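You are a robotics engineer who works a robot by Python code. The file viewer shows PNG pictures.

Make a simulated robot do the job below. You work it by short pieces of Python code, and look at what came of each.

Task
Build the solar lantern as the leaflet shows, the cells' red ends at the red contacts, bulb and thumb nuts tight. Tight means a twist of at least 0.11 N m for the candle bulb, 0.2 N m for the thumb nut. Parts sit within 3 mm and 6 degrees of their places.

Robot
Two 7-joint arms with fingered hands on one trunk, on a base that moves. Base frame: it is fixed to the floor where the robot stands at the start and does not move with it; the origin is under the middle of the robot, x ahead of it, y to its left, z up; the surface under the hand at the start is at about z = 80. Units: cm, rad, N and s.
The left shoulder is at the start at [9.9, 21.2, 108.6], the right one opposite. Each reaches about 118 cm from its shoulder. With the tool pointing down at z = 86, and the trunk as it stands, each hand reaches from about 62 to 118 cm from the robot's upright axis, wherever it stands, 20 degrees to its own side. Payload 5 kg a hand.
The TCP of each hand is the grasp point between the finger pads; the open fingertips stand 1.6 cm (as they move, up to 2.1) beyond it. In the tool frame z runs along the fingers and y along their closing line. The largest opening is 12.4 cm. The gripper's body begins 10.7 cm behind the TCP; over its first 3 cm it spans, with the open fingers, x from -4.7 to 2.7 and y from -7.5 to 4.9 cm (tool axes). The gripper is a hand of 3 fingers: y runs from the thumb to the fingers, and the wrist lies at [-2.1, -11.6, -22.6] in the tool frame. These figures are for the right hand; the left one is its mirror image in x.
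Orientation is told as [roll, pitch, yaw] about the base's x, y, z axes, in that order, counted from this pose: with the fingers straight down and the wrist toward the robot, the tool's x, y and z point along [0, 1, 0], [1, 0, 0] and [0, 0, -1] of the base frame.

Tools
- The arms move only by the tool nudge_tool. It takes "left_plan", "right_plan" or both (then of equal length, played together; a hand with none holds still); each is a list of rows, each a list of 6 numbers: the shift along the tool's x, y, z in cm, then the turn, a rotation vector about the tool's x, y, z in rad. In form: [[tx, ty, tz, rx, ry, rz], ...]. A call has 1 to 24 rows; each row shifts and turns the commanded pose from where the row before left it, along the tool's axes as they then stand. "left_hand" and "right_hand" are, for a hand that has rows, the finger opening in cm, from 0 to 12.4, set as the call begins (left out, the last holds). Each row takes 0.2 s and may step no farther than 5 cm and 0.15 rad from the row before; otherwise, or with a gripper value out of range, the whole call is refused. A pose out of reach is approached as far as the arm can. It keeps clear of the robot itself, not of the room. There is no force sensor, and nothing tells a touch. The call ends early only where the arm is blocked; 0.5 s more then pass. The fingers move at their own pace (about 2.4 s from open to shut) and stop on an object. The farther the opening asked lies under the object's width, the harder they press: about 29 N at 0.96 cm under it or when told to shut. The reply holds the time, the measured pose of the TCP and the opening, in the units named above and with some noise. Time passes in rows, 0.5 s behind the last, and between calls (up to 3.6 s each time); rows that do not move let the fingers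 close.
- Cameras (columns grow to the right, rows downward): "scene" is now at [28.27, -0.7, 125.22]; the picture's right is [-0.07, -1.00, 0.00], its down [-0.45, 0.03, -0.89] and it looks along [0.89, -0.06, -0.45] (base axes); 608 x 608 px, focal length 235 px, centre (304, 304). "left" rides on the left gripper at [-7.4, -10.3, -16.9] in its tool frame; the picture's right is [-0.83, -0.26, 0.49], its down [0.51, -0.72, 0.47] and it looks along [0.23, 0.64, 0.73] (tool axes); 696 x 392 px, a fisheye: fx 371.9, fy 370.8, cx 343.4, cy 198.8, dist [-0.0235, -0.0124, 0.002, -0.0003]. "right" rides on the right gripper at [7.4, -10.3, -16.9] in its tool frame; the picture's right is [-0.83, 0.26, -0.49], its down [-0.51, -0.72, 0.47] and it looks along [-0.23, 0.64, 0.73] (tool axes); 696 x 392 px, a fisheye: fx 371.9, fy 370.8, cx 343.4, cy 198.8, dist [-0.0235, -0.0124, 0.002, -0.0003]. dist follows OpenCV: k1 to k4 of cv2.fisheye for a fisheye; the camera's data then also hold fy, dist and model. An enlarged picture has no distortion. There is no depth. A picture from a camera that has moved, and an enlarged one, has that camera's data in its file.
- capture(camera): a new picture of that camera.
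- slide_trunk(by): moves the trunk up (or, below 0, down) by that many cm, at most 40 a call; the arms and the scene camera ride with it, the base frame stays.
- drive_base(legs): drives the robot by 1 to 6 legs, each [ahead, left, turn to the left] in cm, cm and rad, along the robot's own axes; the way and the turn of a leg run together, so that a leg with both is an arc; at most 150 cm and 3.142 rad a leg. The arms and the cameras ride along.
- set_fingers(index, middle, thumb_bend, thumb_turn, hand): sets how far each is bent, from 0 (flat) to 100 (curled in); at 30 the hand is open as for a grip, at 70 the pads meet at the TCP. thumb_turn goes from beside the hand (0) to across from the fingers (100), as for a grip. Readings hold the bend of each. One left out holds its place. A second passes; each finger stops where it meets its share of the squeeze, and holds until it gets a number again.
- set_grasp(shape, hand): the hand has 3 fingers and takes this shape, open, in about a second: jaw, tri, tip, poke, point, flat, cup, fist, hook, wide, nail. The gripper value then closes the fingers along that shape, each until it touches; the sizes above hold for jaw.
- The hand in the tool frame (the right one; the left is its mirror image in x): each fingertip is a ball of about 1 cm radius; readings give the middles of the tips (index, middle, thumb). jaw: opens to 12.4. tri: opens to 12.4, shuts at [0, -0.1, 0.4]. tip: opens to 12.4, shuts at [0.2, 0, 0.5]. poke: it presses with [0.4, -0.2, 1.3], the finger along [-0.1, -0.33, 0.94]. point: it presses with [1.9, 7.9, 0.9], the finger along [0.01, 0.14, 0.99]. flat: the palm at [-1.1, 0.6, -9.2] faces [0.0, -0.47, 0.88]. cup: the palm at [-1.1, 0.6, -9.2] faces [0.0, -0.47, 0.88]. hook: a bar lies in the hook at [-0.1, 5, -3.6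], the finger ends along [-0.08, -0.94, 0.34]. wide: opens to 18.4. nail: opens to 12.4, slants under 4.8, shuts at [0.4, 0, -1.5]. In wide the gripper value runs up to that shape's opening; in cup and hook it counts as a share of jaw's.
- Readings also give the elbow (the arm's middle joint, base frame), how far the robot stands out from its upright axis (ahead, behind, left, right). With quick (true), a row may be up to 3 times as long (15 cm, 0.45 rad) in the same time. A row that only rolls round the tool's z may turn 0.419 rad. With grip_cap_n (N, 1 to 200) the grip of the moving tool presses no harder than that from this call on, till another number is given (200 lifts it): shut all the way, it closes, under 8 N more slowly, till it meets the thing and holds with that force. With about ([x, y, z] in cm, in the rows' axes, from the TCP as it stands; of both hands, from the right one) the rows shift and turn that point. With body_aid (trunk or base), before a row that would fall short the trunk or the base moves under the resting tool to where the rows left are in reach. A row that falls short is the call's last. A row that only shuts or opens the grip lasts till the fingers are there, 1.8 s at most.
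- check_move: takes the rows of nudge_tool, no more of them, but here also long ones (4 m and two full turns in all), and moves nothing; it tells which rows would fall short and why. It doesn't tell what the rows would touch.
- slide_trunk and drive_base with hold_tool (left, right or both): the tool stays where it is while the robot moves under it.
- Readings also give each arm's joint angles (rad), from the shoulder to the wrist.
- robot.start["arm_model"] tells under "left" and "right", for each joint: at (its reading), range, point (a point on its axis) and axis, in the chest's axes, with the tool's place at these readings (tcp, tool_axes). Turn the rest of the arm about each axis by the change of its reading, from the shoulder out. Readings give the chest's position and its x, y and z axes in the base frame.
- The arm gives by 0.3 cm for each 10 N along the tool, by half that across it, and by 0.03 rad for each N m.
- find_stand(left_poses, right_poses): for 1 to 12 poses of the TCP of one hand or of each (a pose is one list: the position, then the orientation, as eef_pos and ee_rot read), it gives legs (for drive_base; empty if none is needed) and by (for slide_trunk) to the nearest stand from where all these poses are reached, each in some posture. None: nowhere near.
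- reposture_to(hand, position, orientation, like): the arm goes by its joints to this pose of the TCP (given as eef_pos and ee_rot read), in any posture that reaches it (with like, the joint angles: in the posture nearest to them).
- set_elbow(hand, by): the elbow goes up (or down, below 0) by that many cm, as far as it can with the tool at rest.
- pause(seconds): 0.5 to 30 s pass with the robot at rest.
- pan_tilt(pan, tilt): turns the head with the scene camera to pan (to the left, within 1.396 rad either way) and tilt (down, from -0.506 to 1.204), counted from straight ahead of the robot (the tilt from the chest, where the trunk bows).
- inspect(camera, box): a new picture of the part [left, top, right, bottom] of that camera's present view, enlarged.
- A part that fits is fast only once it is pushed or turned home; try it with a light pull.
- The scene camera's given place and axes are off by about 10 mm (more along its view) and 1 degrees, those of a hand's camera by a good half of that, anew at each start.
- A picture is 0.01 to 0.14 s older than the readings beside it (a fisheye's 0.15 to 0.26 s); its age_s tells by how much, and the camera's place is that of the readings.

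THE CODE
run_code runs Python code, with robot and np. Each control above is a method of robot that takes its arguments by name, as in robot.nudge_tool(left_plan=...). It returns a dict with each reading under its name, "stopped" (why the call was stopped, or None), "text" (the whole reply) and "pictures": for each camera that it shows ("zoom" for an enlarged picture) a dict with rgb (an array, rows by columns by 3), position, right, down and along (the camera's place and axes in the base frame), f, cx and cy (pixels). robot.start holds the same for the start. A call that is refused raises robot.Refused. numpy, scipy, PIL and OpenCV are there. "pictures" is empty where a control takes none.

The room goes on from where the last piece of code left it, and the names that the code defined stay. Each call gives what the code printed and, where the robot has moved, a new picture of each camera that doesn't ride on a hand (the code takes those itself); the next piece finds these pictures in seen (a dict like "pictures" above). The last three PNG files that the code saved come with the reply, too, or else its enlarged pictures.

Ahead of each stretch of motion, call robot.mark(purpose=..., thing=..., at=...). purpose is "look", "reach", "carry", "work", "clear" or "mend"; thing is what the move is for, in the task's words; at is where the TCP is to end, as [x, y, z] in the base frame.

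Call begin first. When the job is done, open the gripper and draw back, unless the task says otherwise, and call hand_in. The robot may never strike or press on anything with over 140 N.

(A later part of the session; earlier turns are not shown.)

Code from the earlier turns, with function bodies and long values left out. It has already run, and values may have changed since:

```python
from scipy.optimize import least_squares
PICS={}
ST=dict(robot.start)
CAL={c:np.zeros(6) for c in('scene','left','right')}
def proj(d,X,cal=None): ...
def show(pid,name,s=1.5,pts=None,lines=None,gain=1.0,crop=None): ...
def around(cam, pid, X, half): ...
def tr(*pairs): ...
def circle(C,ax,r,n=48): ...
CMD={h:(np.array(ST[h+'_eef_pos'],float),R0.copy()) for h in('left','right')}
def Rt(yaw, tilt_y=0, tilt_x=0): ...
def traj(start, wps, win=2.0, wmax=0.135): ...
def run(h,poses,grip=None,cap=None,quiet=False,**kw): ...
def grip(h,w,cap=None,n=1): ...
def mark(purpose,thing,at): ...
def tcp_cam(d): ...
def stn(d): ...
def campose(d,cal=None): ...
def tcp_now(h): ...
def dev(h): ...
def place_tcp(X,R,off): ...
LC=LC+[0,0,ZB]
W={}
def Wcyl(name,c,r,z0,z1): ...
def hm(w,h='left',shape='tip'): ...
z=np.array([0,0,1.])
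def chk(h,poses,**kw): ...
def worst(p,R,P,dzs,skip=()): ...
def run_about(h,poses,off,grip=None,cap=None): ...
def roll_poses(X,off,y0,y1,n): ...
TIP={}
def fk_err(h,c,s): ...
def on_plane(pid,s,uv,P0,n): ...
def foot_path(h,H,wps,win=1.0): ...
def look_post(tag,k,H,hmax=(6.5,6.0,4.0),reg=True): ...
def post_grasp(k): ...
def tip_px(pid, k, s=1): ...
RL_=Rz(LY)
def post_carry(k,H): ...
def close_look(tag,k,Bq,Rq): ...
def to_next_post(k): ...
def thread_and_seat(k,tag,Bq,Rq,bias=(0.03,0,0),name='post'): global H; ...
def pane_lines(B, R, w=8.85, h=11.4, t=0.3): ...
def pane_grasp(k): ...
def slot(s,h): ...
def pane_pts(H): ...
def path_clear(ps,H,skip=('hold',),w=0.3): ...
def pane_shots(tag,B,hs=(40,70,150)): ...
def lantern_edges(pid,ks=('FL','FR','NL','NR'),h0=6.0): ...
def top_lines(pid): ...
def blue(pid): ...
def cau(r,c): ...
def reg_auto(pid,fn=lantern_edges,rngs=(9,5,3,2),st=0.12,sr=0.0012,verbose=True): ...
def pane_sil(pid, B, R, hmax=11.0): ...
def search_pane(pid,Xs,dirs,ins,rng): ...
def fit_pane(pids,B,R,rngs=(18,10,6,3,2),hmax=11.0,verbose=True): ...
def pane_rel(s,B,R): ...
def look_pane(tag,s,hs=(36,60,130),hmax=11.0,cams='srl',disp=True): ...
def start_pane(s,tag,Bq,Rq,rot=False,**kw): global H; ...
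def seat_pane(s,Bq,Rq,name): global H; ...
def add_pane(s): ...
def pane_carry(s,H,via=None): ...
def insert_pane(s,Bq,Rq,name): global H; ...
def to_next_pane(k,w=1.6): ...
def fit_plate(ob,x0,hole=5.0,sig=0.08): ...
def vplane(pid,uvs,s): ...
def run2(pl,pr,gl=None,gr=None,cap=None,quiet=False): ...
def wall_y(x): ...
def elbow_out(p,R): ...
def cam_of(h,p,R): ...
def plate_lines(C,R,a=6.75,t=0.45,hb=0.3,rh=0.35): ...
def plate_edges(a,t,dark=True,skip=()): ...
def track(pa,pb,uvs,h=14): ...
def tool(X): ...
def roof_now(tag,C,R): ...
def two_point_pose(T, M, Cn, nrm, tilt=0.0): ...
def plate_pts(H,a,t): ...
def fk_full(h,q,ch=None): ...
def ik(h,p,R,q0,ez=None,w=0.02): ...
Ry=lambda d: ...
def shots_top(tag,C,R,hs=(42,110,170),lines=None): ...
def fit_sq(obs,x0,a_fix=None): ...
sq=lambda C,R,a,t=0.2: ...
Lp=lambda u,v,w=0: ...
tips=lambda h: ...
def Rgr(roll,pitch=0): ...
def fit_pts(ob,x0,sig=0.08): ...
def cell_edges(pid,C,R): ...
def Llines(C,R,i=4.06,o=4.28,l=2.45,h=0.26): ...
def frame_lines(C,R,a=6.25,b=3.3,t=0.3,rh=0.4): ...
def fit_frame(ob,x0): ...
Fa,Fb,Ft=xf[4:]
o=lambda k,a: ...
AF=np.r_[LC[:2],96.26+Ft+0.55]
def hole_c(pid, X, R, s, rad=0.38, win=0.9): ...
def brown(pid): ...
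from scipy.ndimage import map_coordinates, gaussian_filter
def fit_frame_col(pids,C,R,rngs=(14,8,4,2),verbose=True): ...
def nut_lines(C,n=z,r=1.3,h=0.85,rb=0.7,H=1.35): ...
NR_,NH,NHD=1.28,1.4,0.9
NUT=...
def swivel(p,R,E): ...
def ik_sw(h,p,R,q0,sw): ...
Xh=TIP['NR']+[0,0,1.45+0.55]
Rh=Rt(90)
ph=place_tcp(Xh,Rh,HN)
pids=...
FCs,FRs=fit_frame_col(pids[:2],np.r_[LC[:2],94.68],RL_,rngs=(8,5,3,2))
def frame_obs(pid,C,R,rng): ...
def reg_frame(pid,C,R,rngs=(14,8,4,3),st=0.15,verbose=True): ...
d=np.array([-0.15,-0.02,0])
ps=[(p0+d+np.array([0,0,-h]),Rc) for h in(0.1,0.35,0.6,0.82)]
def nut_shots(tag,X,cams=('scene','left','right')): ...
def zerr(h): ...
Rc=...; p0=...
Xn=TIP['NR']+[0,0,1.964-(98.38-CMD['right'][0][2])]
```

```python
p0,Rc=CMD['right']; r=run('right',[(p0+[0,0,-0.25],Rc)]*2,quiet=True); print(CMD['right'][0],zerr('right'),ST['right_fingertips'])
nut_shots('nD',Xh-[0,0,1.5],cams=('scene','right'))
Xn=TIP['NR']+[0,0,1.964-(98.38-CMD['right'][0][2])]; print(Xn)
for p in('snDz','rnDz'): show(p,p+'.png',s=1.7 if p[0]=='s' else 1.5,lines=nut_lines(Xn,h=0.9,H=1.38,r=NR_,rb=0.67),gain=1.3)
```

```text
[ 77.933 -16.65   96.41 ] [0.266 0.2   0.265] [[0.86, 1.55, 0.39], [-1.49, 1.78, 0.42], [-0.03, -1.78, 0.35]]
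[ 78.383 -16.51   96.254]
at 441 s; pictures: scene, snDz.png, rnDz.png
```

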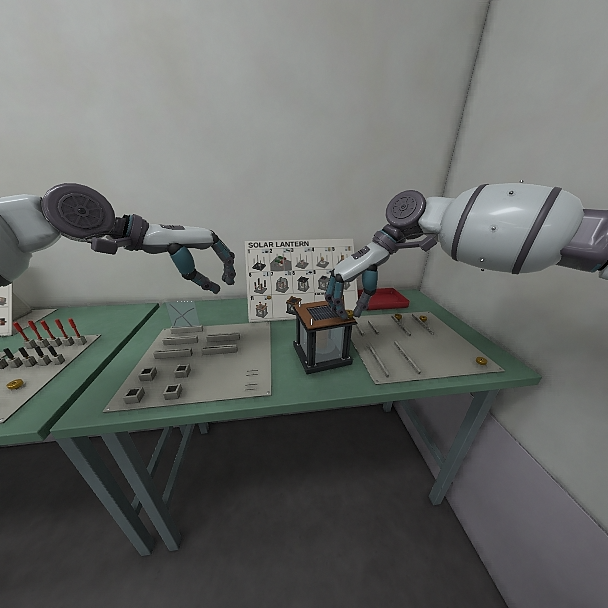

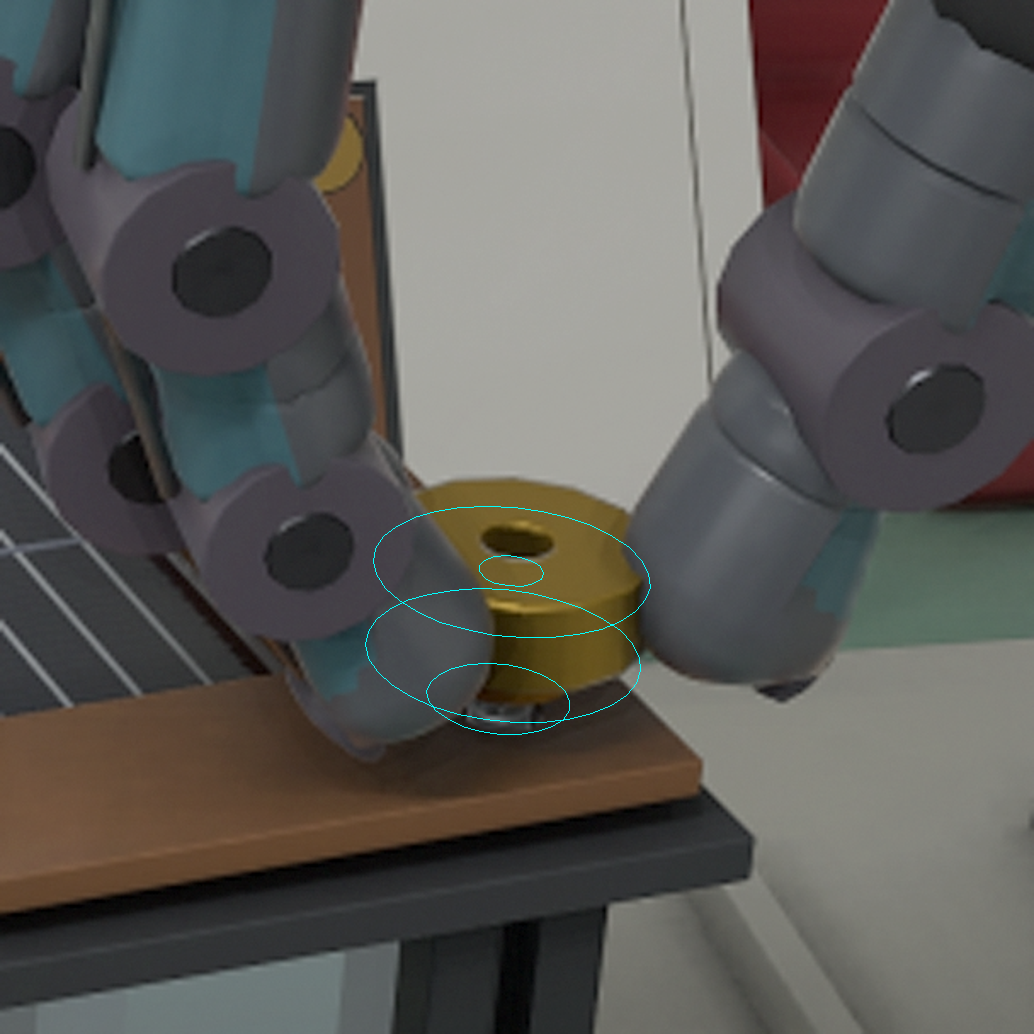

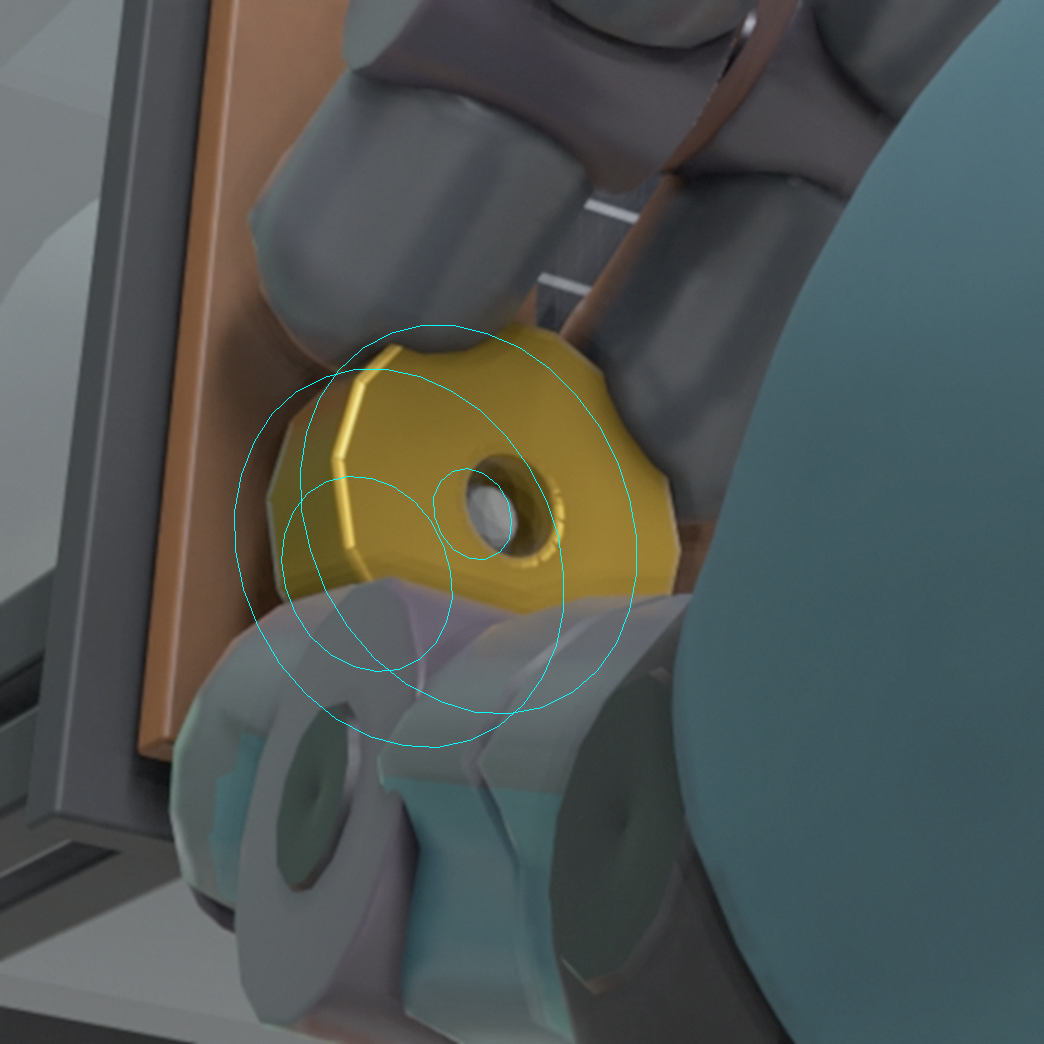

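```python
p0,Rc=CMD['right']; offR=np.array([-0.33,0.16,0.0]); Xc=p0+Rc@offR+[0,0,0.13]; print(Xc,TIP['NR'])
ps=[(p0+[0,0,0.13],Rc)]+roll_poses(Xc,offR,90,-48,15)
chk('right',ps)
mark('work','thumb nut',ps[-1][0])
r=run_about('right',ps+[ps[-1]],offR); print(zerr('right'),ST['right_fingertips'],ST['right_joint angles'],fk_err('right',CMD['right'],ST))
nut_shots('nE',Xh-[0,0,1.5])
Xn=TIP['NR']+[0,0,0.29]
for p in('snEz','lnEz','rnEz'): show(p,p+'.png',s=1.7 if p[0]=='s' else 1.5,lines=nut_lines(Xn,h=0.9,H=1.38,r=NR_,rb=0.67),gain=1.3)
```

```text
[ 78.263 -16.49   96.54 ] [ 78.383 -16.51   96.26 ]
every row is in reach
right fingertips at the last pose, as now bent (base frame): [[80.3, -16.8, 96.2], [78.6, -18.6, 96.2], [77.3, -14.9, 96.3]]
right t 444.9 pos [ 78.5  -16.17  96.68] err [ 0.099 -0.019  0.14 ] rot err(deg) [-0.008 -0.162  0.044] w 1.71 stopped None
[ 0.06  0.14 -0.01] [[0.86, 1.55, 0.39], [-1.52, 1.85, 0.49], [-0.03, -1.78, 0.35]] [-0.396, 2.541, 1.087, 1.843, 1.365, -1.571, 1.998] (array([ 0.209, -0.072,  0.06 ]), array([-0.002, -0.119,  0.048]))
at 445 s; pictures: scene, snEz.png, lnEz.png, rnEz.png
```

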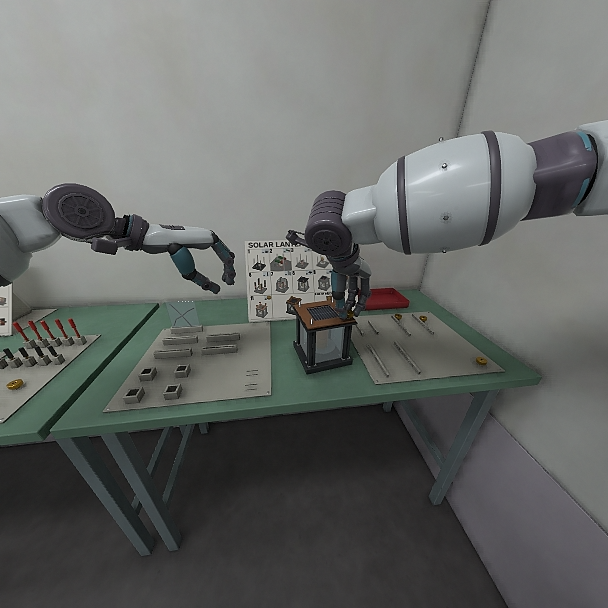

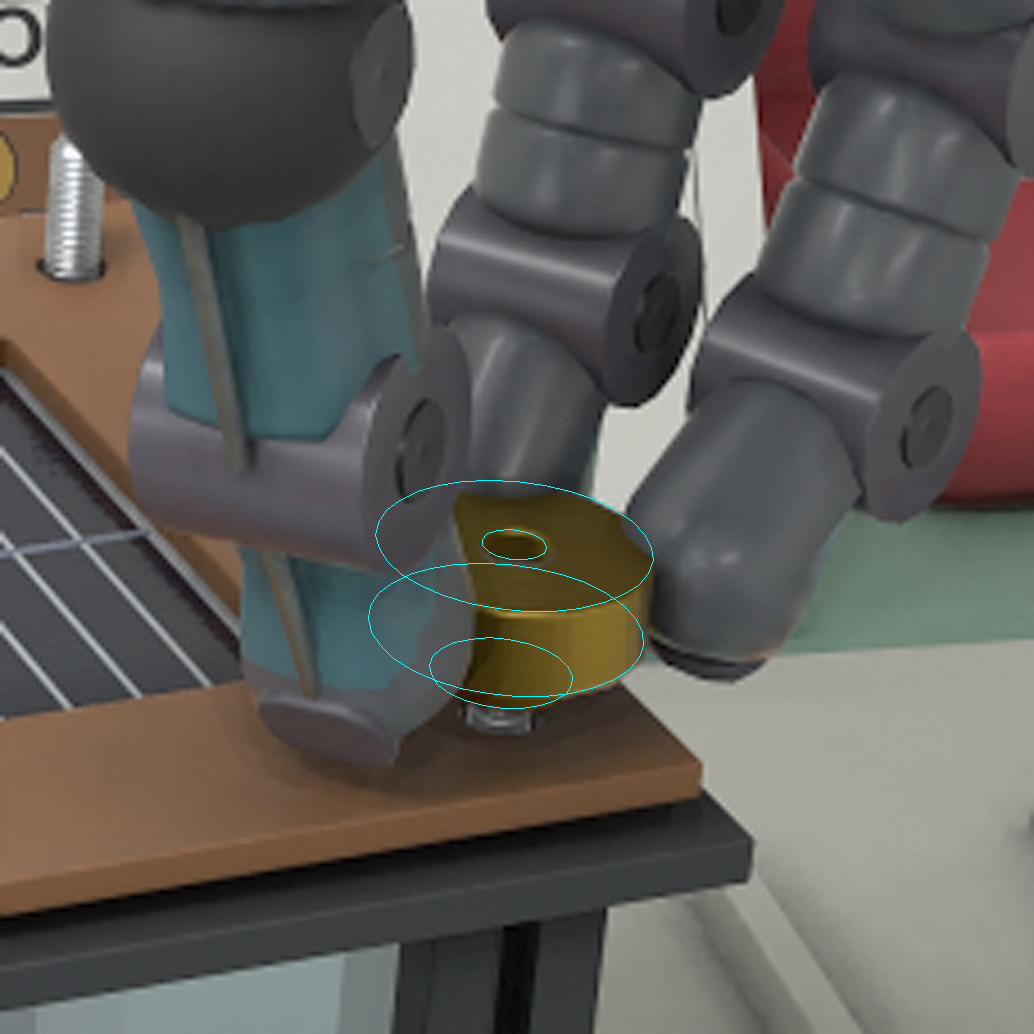

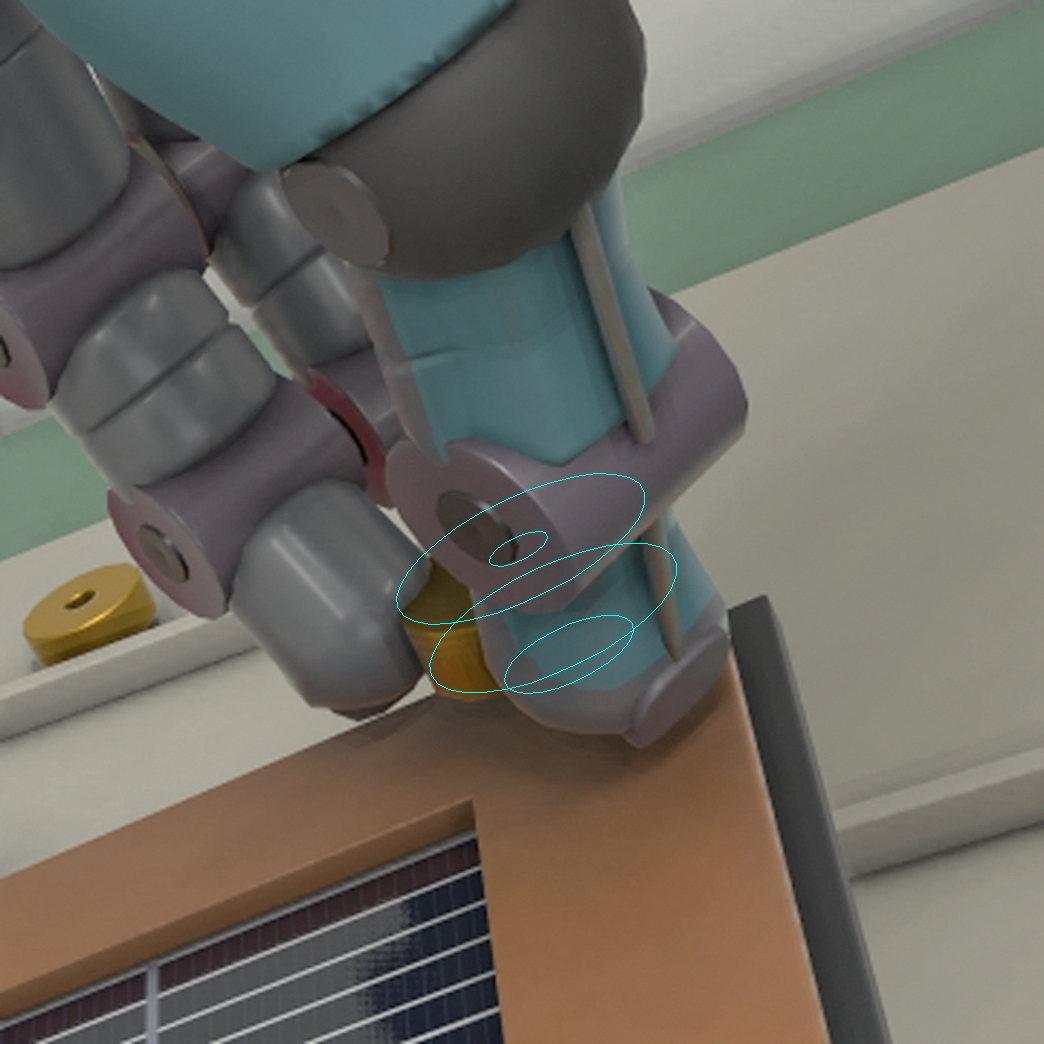

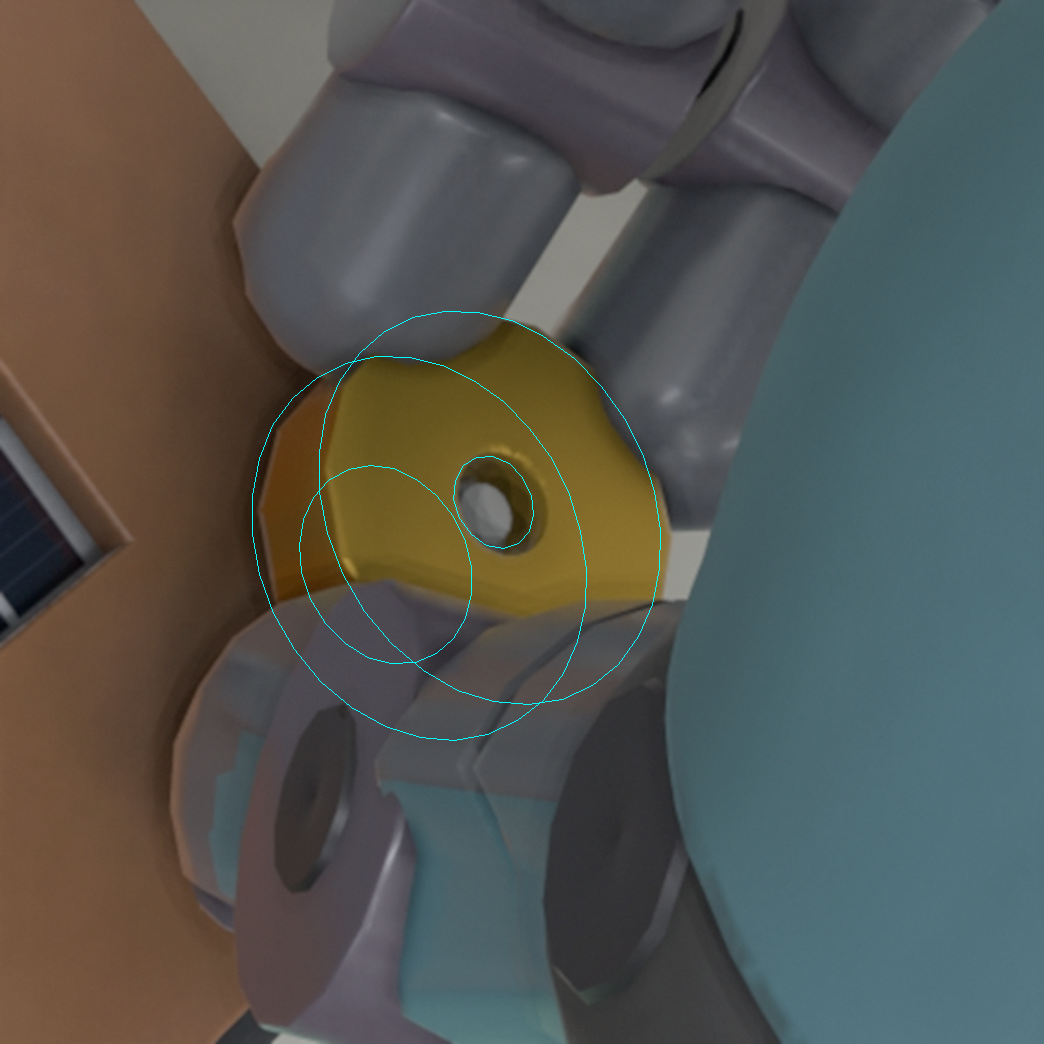

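```python
for k in TIP: Wcyl('nutOn'+k,TIP[k],NR_,94.7,96.55) if k=='NR' else None
J2=np.array([0.43,-0.1,0.45])
Rg=Rt(-5); Xg=NUT['1']-[0,0,0.33]; pg=place_tcp(Xg,Rg,J2)-np.array([0.12,0,0]); print(pg,worst(pg+[0.12,0,0],Rg,hm(3.6,'right','jaw'),[0,0.5,1,2]))
p0,Rc=CMD['right']
wps=[(p0+[0,0,3.0],Rc,1.6),(np.array([88,-29,98.0]),Rt(-22),4.3),(pg+[-1.5,1.0,8],Rg,4.3),(pg+[0,0,3.5],Rg,2.5)]
ps=[(p0,Rc)]+traj(CMD['right'],wps,2.0); print(len(ps)); r=chk('right',ps+[(pg,Rg)])
P_=hm(3.6,'right','jaw'); print([(worst(p,R,P_,[0])[0][1]) for p,R in ps],min(elbow_out(p,R)[1] for p,R in ps+[(pg,Rg)]))
if 'every row' in r['text']:
    mark('clear','thumb nut',p0+[0,0,3]); r=grip('right',3.6,None,1)
    mark('reach','thumb nut',pg)
    r=run('right',ps[1:]+[ps[-1]]); dev('right'); print(ST['right_elbow'],ST['right_joint angles'],ST['stands out'])
    around('right','rn1',NUT['1']+[0,-1,0],80); around('scene','sn1',NUT['1']+[0,-3,1],17)
    ln=sum([nut_lines(NUT[k],h=0.9,H=1.4,r=NR_) for k in '13'],[])
    show('rn1','a.png',s=1.5,lines=ln,gain=1.3); show('sn1','b.png',s=1.7,lines=ln,gain=1.3)
    nut_shots('nF',Xh-[0,0,1.5],cams=('scene','left')); show('lnFz','c.png',s=1.5,lines=nut_lines(Xn,h=0.9,H=1.38,r=NR_,rb=0.67),gain=1.3)
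```

```text
[100.692 -42.337  82.15 ] [('ttip', (0.3, 'railA')), ('tdist', (0.41, 'railA')), ('itip', (0.67, 'nut1'))]
15
every row is in reach
right fingertips at the last pose, as now bent (base frame): [[102.4, -41.6, 81.7], [102.4, -44.0, 81.6], [98.9, -42.2, 81.8]]
[(0.35, 'roof'), (0.51, 'nutOnNR'), (0.87, 'nutOnNR'), (1.1, 'nutOnNR'), (1.05, 'nutOnNR'), (3.88, 'nutOnNR'), (7.28, 'nutOnNR'), (10.13, 'leaflet'), (8.32, 'leaflet'), (7.67, 'leaflet'), (8.55, 'leaflet'), (6.62, 'nut1'), (4.51, 'nut1'), (2.98, 'nut1'), (2.47, 'nut1')] 7.1
right t 446.4 pos [ 78.47 -16.2   96.67] err [ 0.069 -0.049  0.13 ] rot err(deg) [-0.047 -0.119  0.158] w 3.75 stopped None
  tips [[0.88, 2.83, 0.56], [-1.52, 2.69, 0.44], [0.02, -2.82, 0.36]] bend [58.0, 58.0, 58.0, 100.0]
right t 449.5 pos [100.72 -42.43  85.65] err [ 0.028 -0.093  0.   ] rot err(deg) [0.3   0.146 0.015] w 3.76 stopped None
  dev right [100.746 -42.343  85.662] off [ 0.054 -0.006  0.012] [ 0.294  0.097 -0.074]
[45.82, -51.96, 114.53] [-0.723, 2.374, 1.143, 1.096, 1.546, -0.81, 0.499] [108.3, 29.8, 68.9, 60.9]
at 450 s; pictures: scene, a.png, b.png, c.png
```

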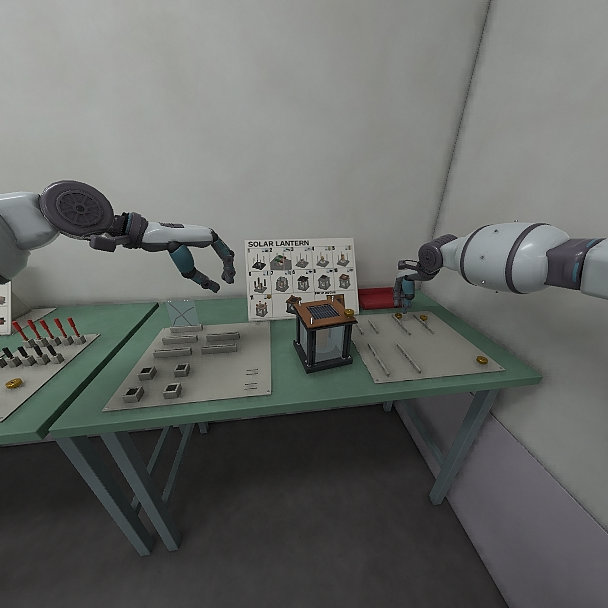

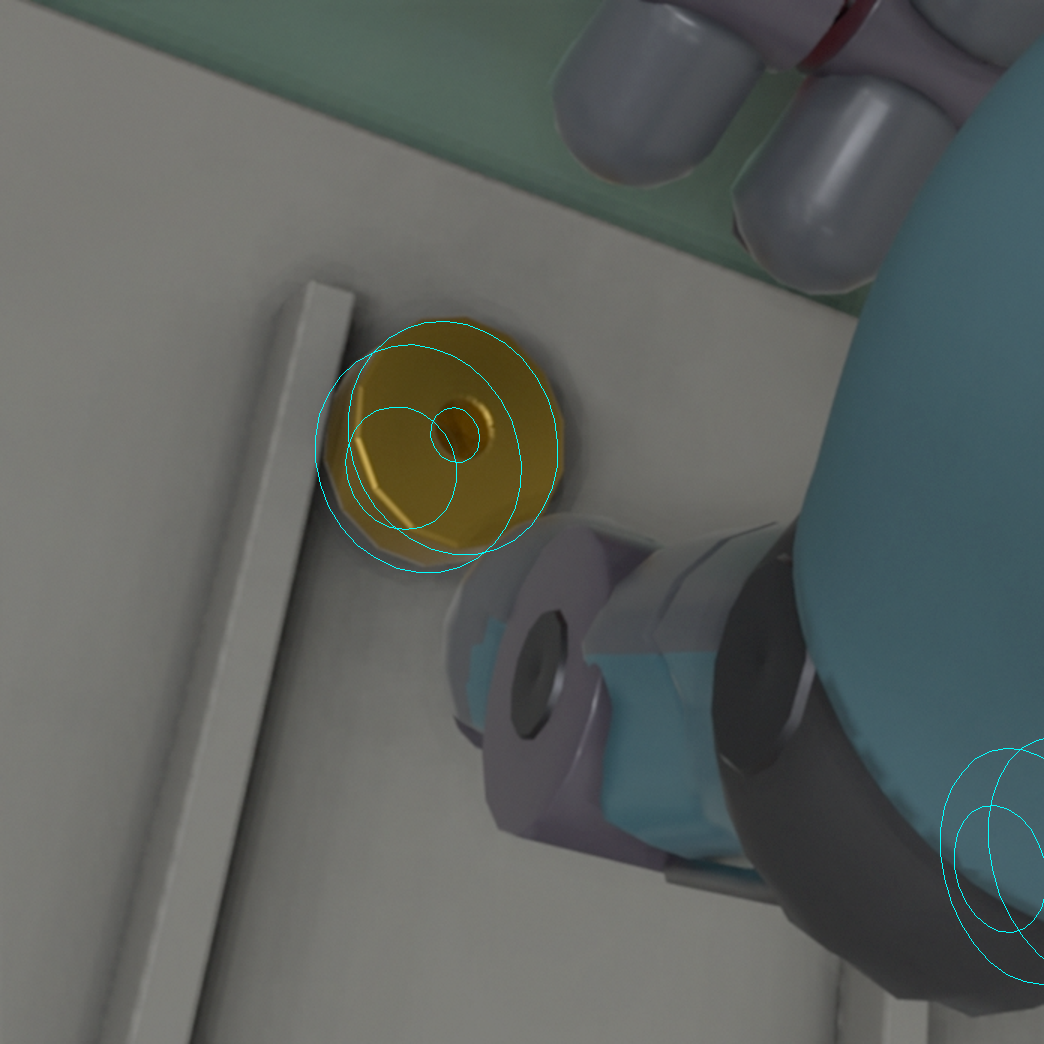

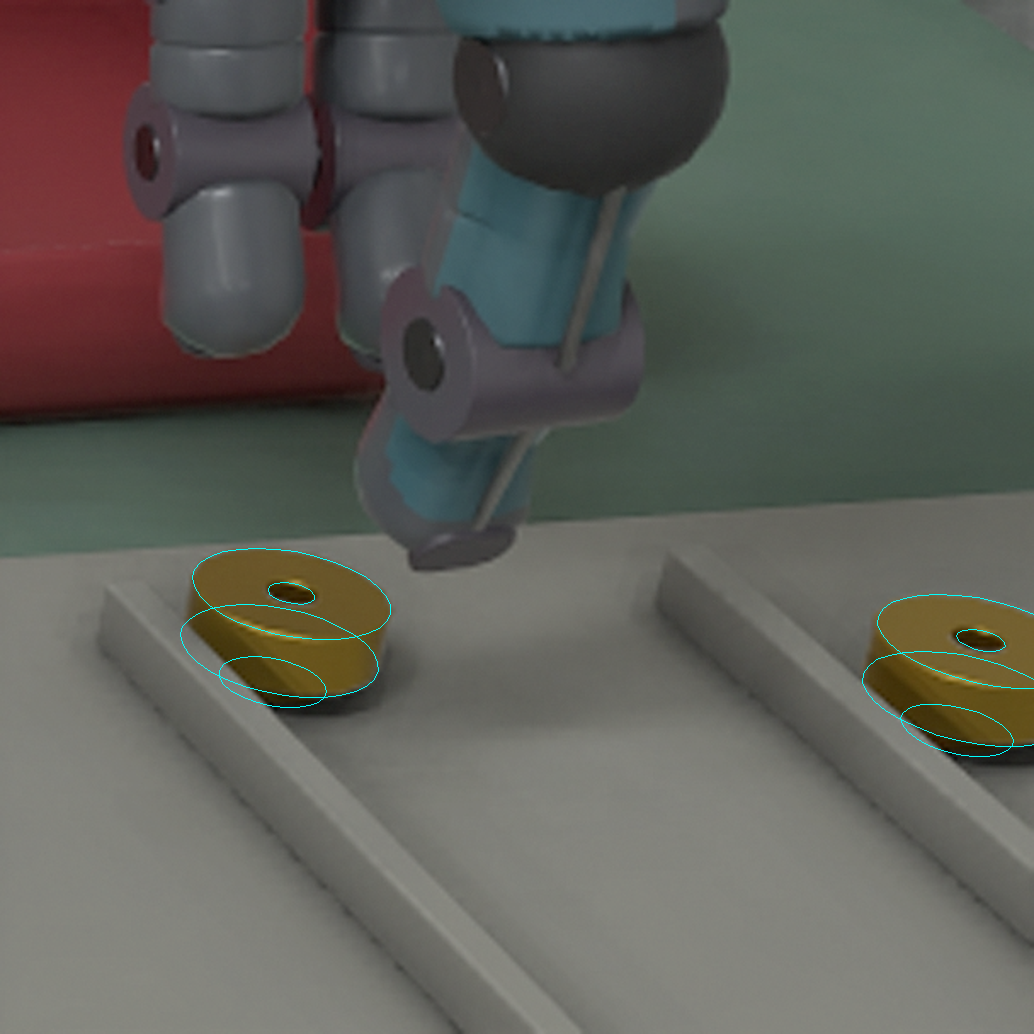

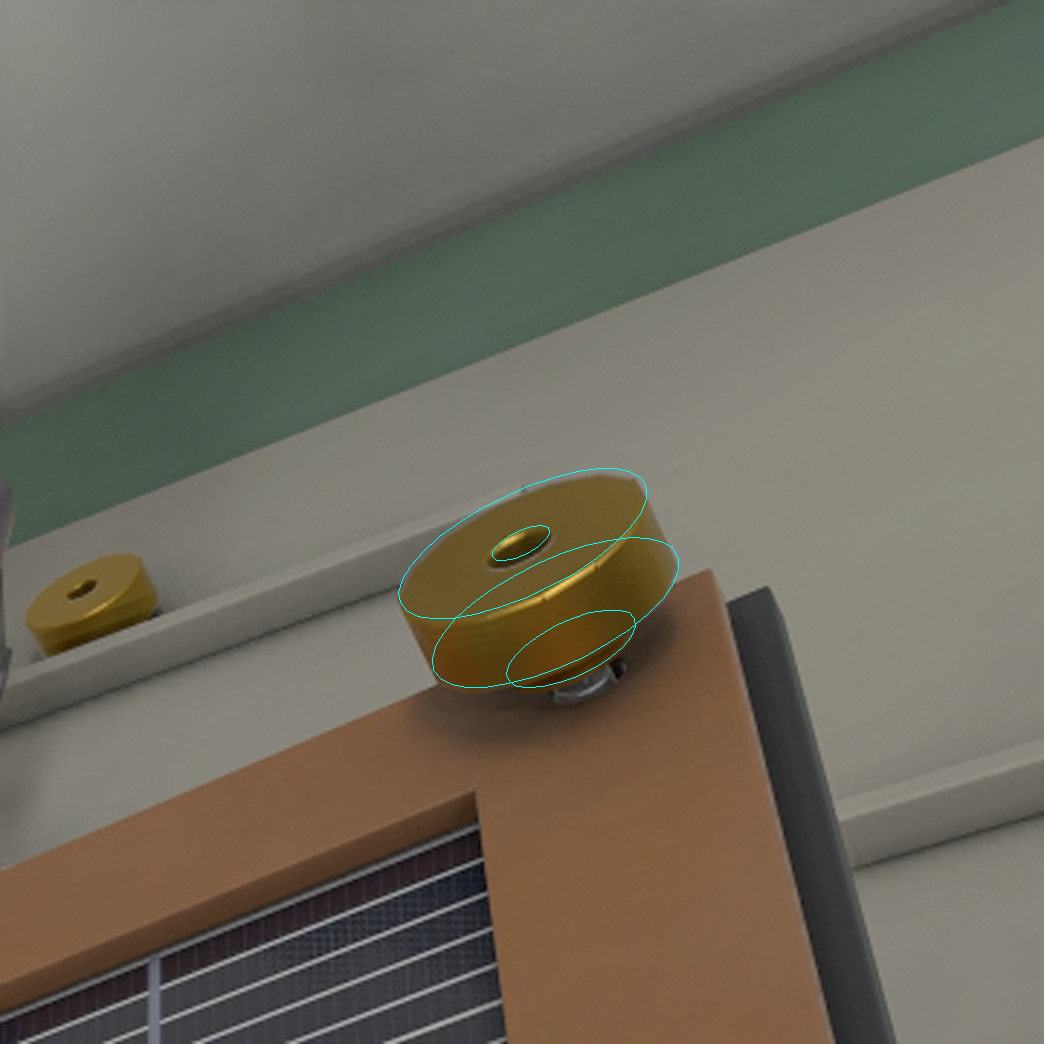

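```python
pg=pg+np.array([0.07,-0.06,0.04])
ps=[(pg+np.array([0,0,h]),Rg) for h in(2.6,1.5,0.6,0.15,0)]
r=run('right',ps); dev('right'); print(tips('right'))
r=grip('right',0.8,15,3); dev('right')
around('right','rn1b',NUT['1'],55); show('rn1b','a.png',s=1.4,pts=tips('right'),lines=nut_lines(NUT['1'],h=0.9,H=1.45,r=NR_),gain=1.4)
around('scene','sn1b',NUT['1']+[0,0,0.5],12); show('sn1b','b.png',s=1.5,pts=tips('right'),gain=1.4)
```

```text
right t 450.8 pos [100.76 -42.44  82.18] err [-0.002 -0.043 -0.01 ] rot err(deg) [0.3   0.146 0.015] w 3.76 stopped None
  dev right [100.715 -42.286  82.135] off [-0.047  0.111 -0.055] [ 0.219  0.201 -0.076]
{'i': array([103.658, -41.767,  81.63 ]), 'm': array([103.309, -44.146,  81.75 ]), 't': array([ 97.955, -42.131,  81.83 ])}
right t 452.4 pos [100.77 -42.47  82.18] err [ 0.008 -0.073 -0.01 ] rot err(deg) [ 0.3    0.146 -0.042] w 1.88 stopped None
  tips [[0.92, 2.05, 0.54], [-1.51, 1.23, 0.36], [-0.01, -1.84, 0.2]] bend [63.0, 70.0, 63.0, 100.0]
  dev right [100.719 -42.317  82.138] off [-0.043  0.08  -0.052] [ 0.225  0.18  -0.092]
at 452 s; pictures: scene, a.png, b.png
```

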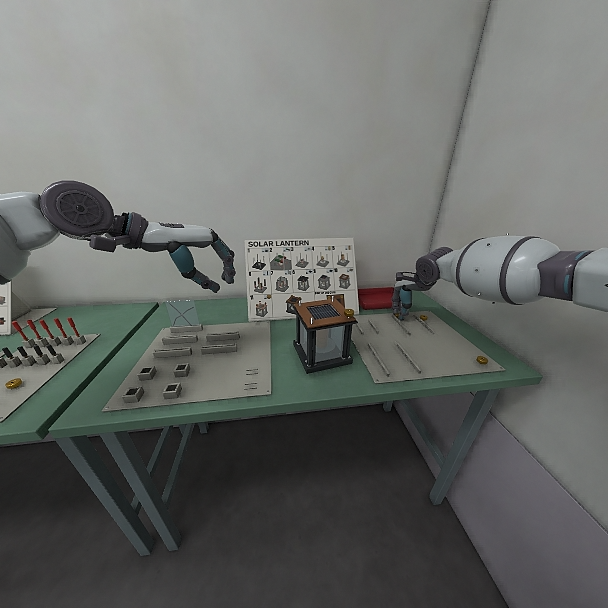

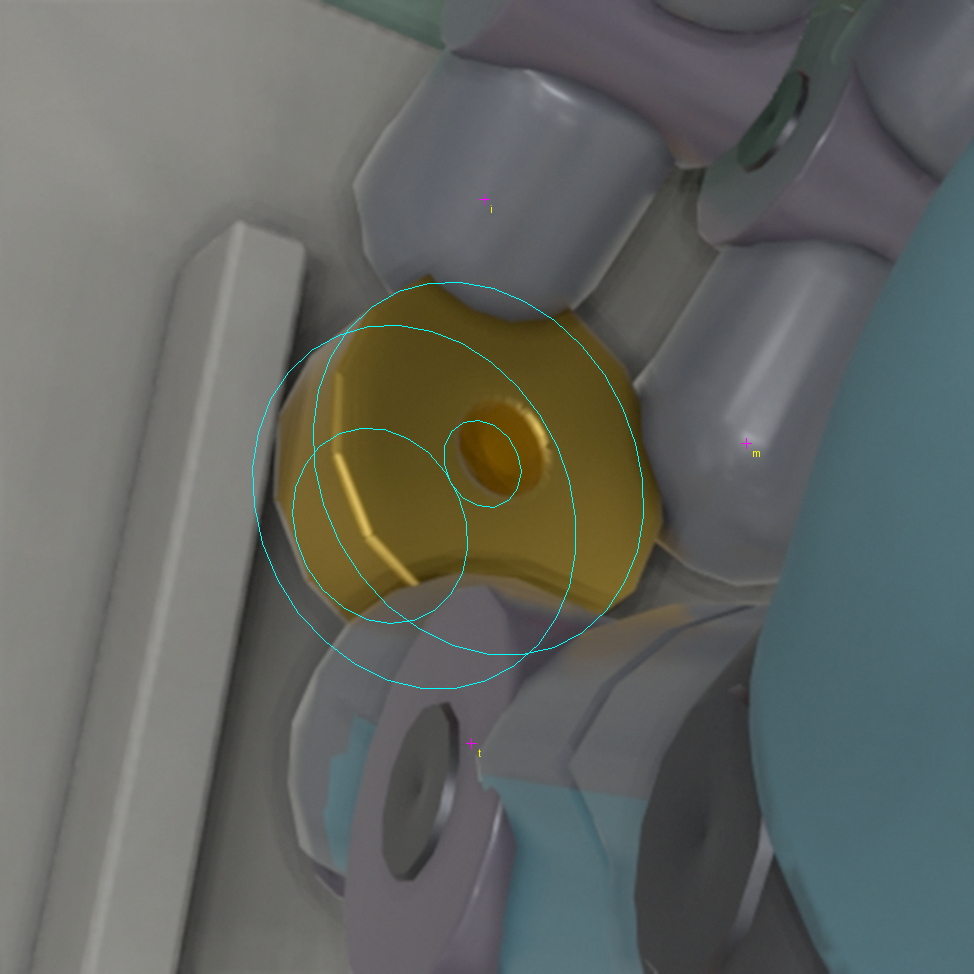

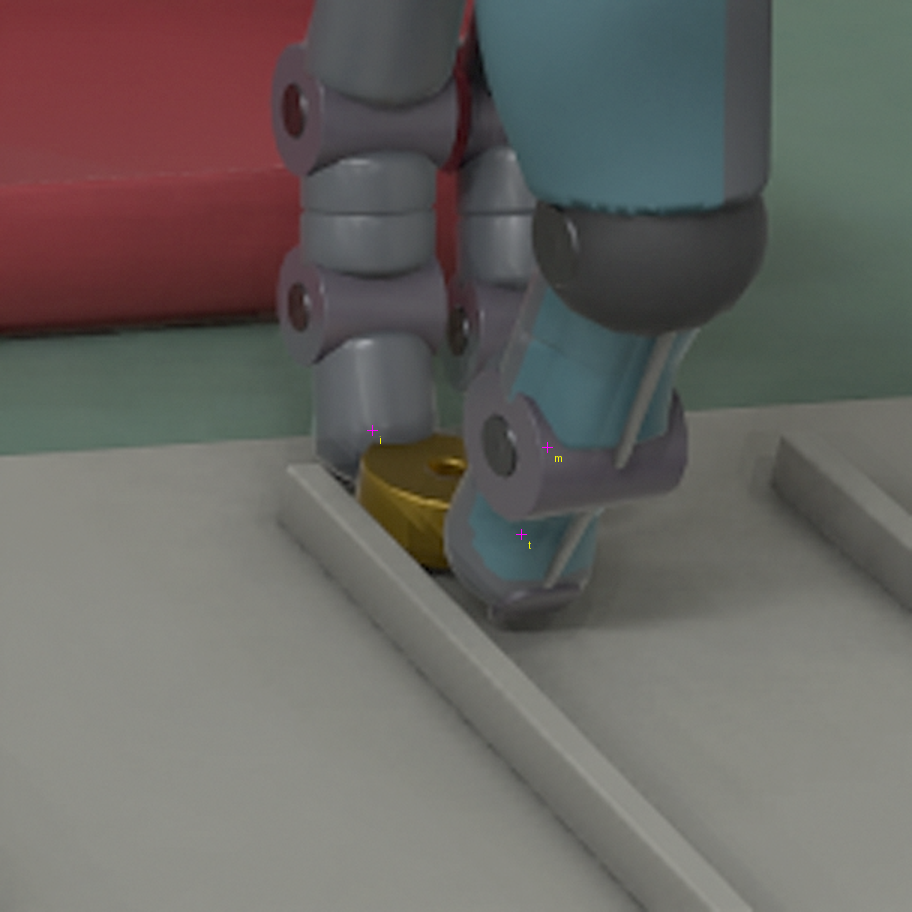

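```python
p1,Rc=CMD['right']; mark('carry','thumb nut',p1+[0,0,2.5])
r=run('right',[(p1+[0,-0.05,0.5],Rc),(p1+[0,-0.1,1.5],Rc),(p1+[0,-0.1,2.5],Rc)]); print(ST['right_fingertips'])
Xl=NUT['1']+[0.07,-0.2,2.5]
around('right','rn1c',Xl,55); show('rn1c','a.png',s=1.4,lines=nut_lines(Xl,h=0.9,H=1.38,r=NR_,rb=0.67),gain=1.4)
around('scene','sn1c',Xl,12); show('sn1c','b.png',s=1.5,lines=nut_lines(Xl,h=0.9,H=1.38,r=NR_,rb=0.67),gain=1.4)
around('left','ln1c',Xl,12); show('ln1c','c.png',s=1.4,lines=nut_lines(Xl,h=0.9,H=1.38,r=NR_,rb=0.67),gain=1.4)
```

```text
right t 453.4 pos [100.85 -42.49  84.79] err [0.088 0.007 0.1  ] rot err(deg) [ 0.3    0.146 -0.042] w 1.85 stopped None
[[0.92, 2.05, 0.54], [-1.51, 1.23, 0.36], [0.06, -1.81, 0.34]]
at 453 s; pictures: scene, a.png, b.png, c.png
```

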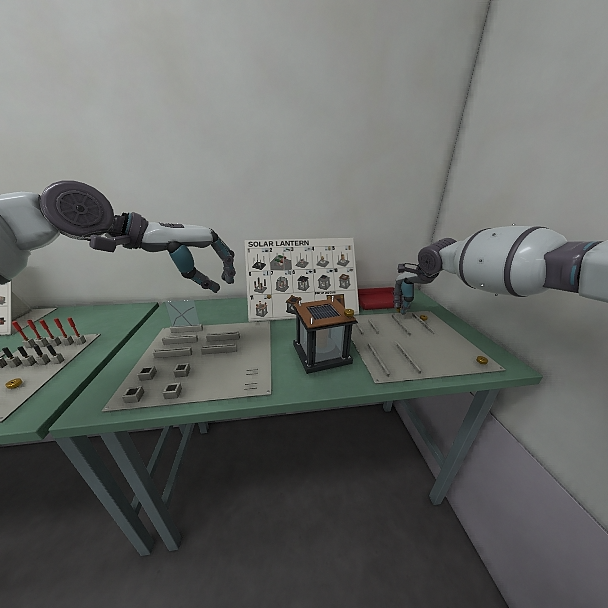

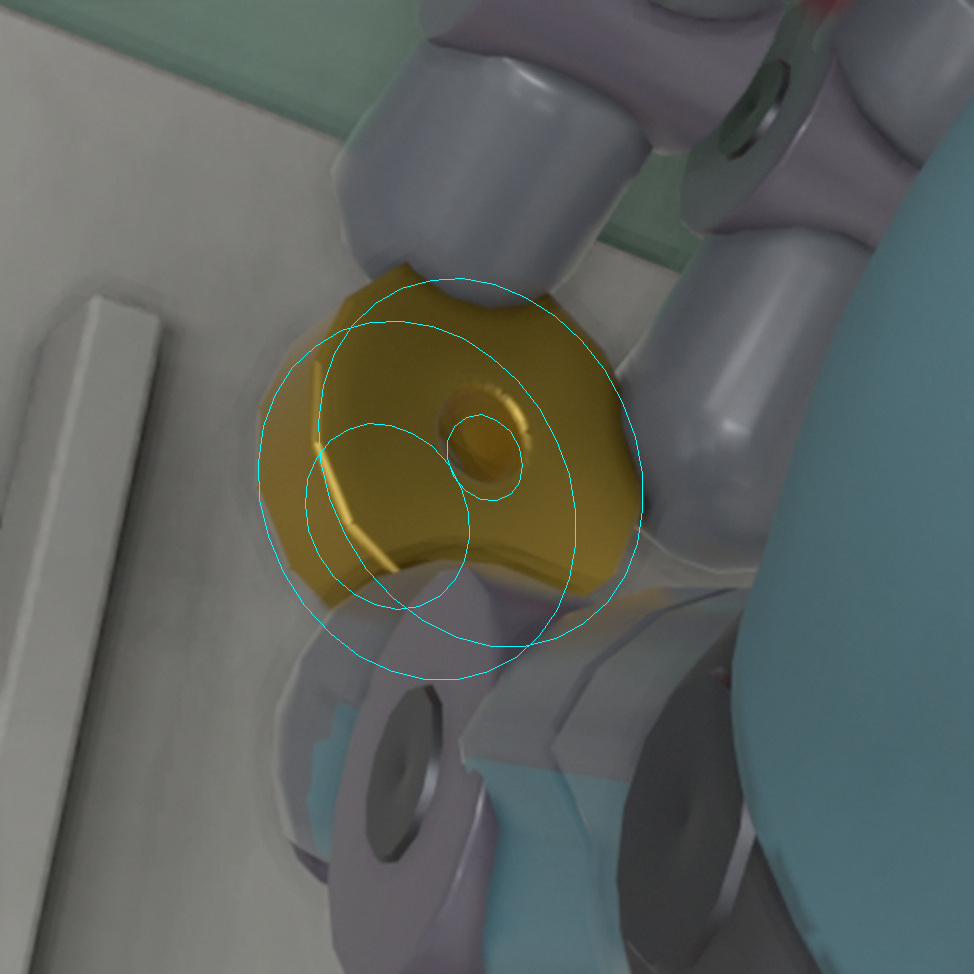

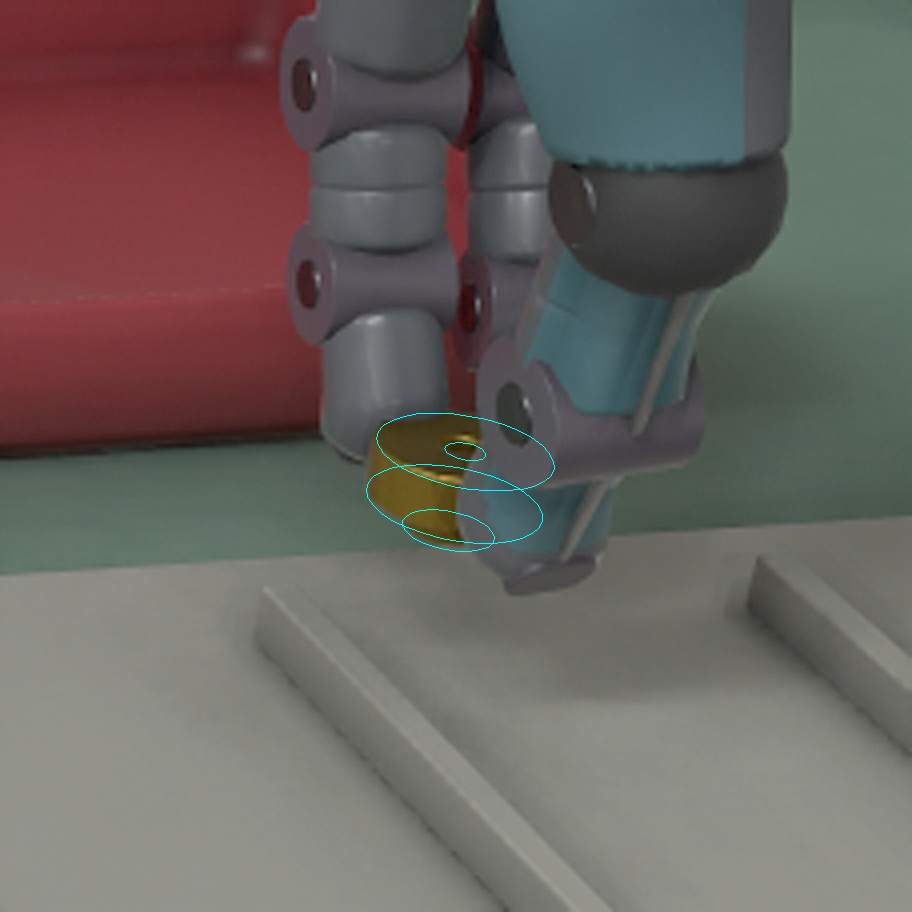

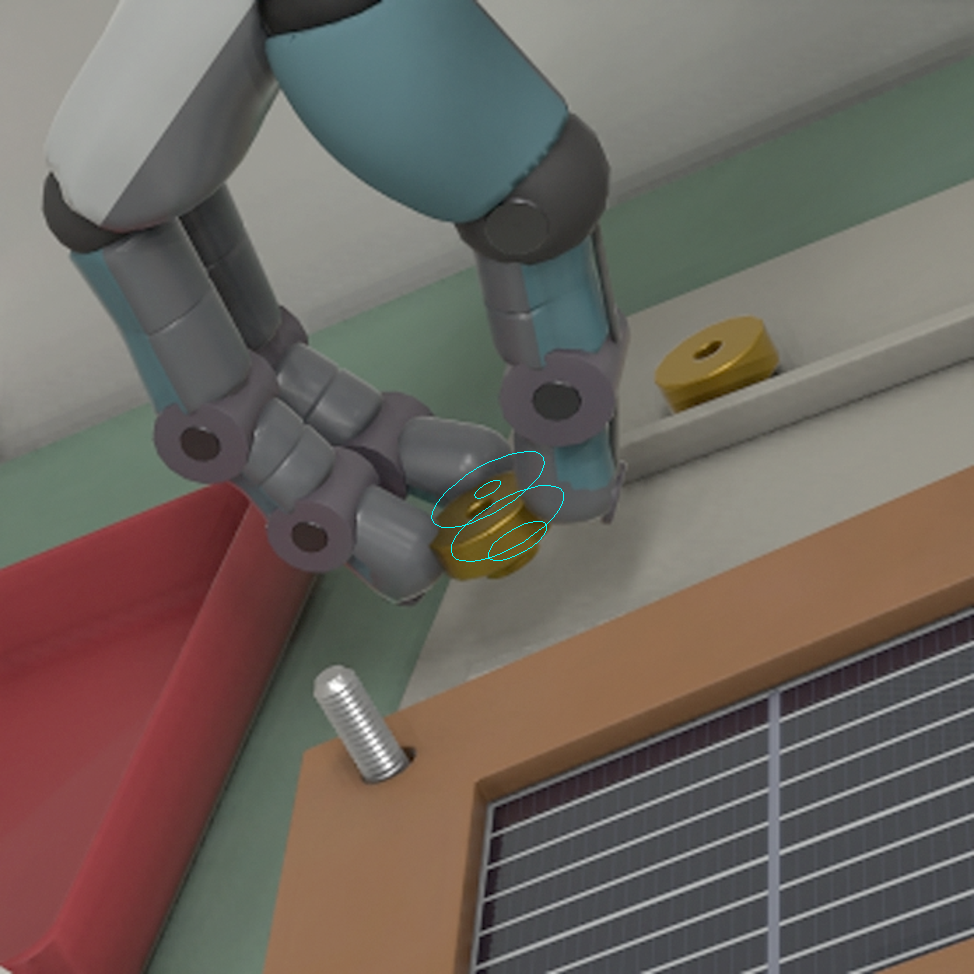

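```python
def nut_in_tool(pid,s,uv,zt=0.14):
    d=PICS[pid]; key=stn(d); sv=CAL.pop(key,None); p,R=tcp_cam(d); X=on_plane(pid,s,uv,p+R@np.array([0,0,zt]),R[:,2])
    if sv is not None: CAL[key]=sv
    return R.T@(X-p)
print(nut_in_tool('rnAz',1.5,(655,422)),nut_in_tool('rn1c',1.4,(483,432)))
HN=nut_in_tool('rn1c',1.4,(483,432))-nut_in_tool('rnAz',1.5,(655,422))+np.array([-0.33,0.16,0.14]); print(HN)
DEVR=np.array([0.13,-0.01,0])
W.pop('nut1')
def carry_nut(k,yaw,mid):
    global Xh,Rh,ph
    p1,Rc=CMD['right']; Xh=TIP[k]+[0,0,1.38+0.5]; Rh=Rt(yaw); ph=place_tcp(Xh-DEVR,Rh,HN)
    wps=mid+[(ph+[0,0,1.6],Rh,4.0),(ph,Rh,1.2)]
    ps=traj(CMD['right'],wps,2.0); print(len(ps)); r=chk('right',ps)
    P_=hm(2,'right','jaw'); print([(worst(p,R,P_,[0])[0][1]) for p,R in ps],np.min([elbow_out(p,R)[1:] for p,R in ps],0))
    return ps,'every row' in r['text']
ps,ok=carry_nut('FL',75,[(np.array([95,-35,95.]),Rt(12),4.2),(np.array([88.5,-18,100.0]),Rt(48),4.2)])
if ok:
    mark('carry','thumb nut',ph)
    r=run('right',ps+[ps[-1]]*2); dev('right'); print(ST['right_fingertips'],ST['right_joint angles'])
    nut_shots('mA',Xh-[0,0,1.5]); reg_auto('rmA'); reg_frame('rmA',FCs,FRs)
    for p in('smAz','rmAz','lmAz'): show(p,p+'.png',s=1.7 if p[0]=='s' else 1.5,lines=nut_lines(Xh,h=0.9,H=1.38,r=NR_,rb=0.67)+[circle(TIP['FL'],z,0.19,12),circle(TIP['FL']-[0,0,1.58],z,0.3,12)]+frame_lines(FCs,FRs,Fa,Fb,Ft,0.38)[:4],gain=1.3)
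```

```text
[-0.409  0.155  0.14 ] [0.305 0.173 0.14 ]
[0.385 0.178 0.14 ]
15
every row is in reach
right fingertips at the last pose, as now bent (base frame): [[85.6, -2.5, 97.8], [87.8, -3.9, 98.0], [85.5, -6.5, 98.0]]
[(2.55, 'railA'), (4.66, 'railA'), (7.02, 'leaflet'), (5.89, 'leaflet'), (6.29, 'leaflet'), (6.14, 'leaflet'), (6.39, 'leaflet'), (5.01, 'roof'), (2.72, 'rodFR'), (2.48, 'rodFR'), (2.73, 'rodFR'), (2.16, 'rodFL'), (1.85, 'rodFL'), (1.42, 'rodFL'), (1.19, 'rodFL')] [ 7.3 19.3]
right t 456.8 pos [85.91 -4.71 98.27] err [-0.008 -0.026 -0.01 ] rot err(deg) [ 0.066 -0.196  0.   ] w 1.76 stopped None
  dev right [86.112 -4.616 98.269] off [ 0.194  0.068 -0.011] [ 0.219 -0.107 -0.016]
[[0.71, 1.88, 0.42], [-1.51, 1.11, 0.3], [-0.1, -1.91, 0.33]] [-0.73, 2.557, 1.494, 1.358, 2.086, -1.094, -0.611]
  reg rmA [-0.067  0.105  0.053] [0.02 0.01 0.  ] n 21 med 0.28
  regF rmA [-0.09  -0.144 -0.284] n 212 med 0.26
at 457 s; pictures: scene, smAz.png, rmAz.png, lmAz.png
```

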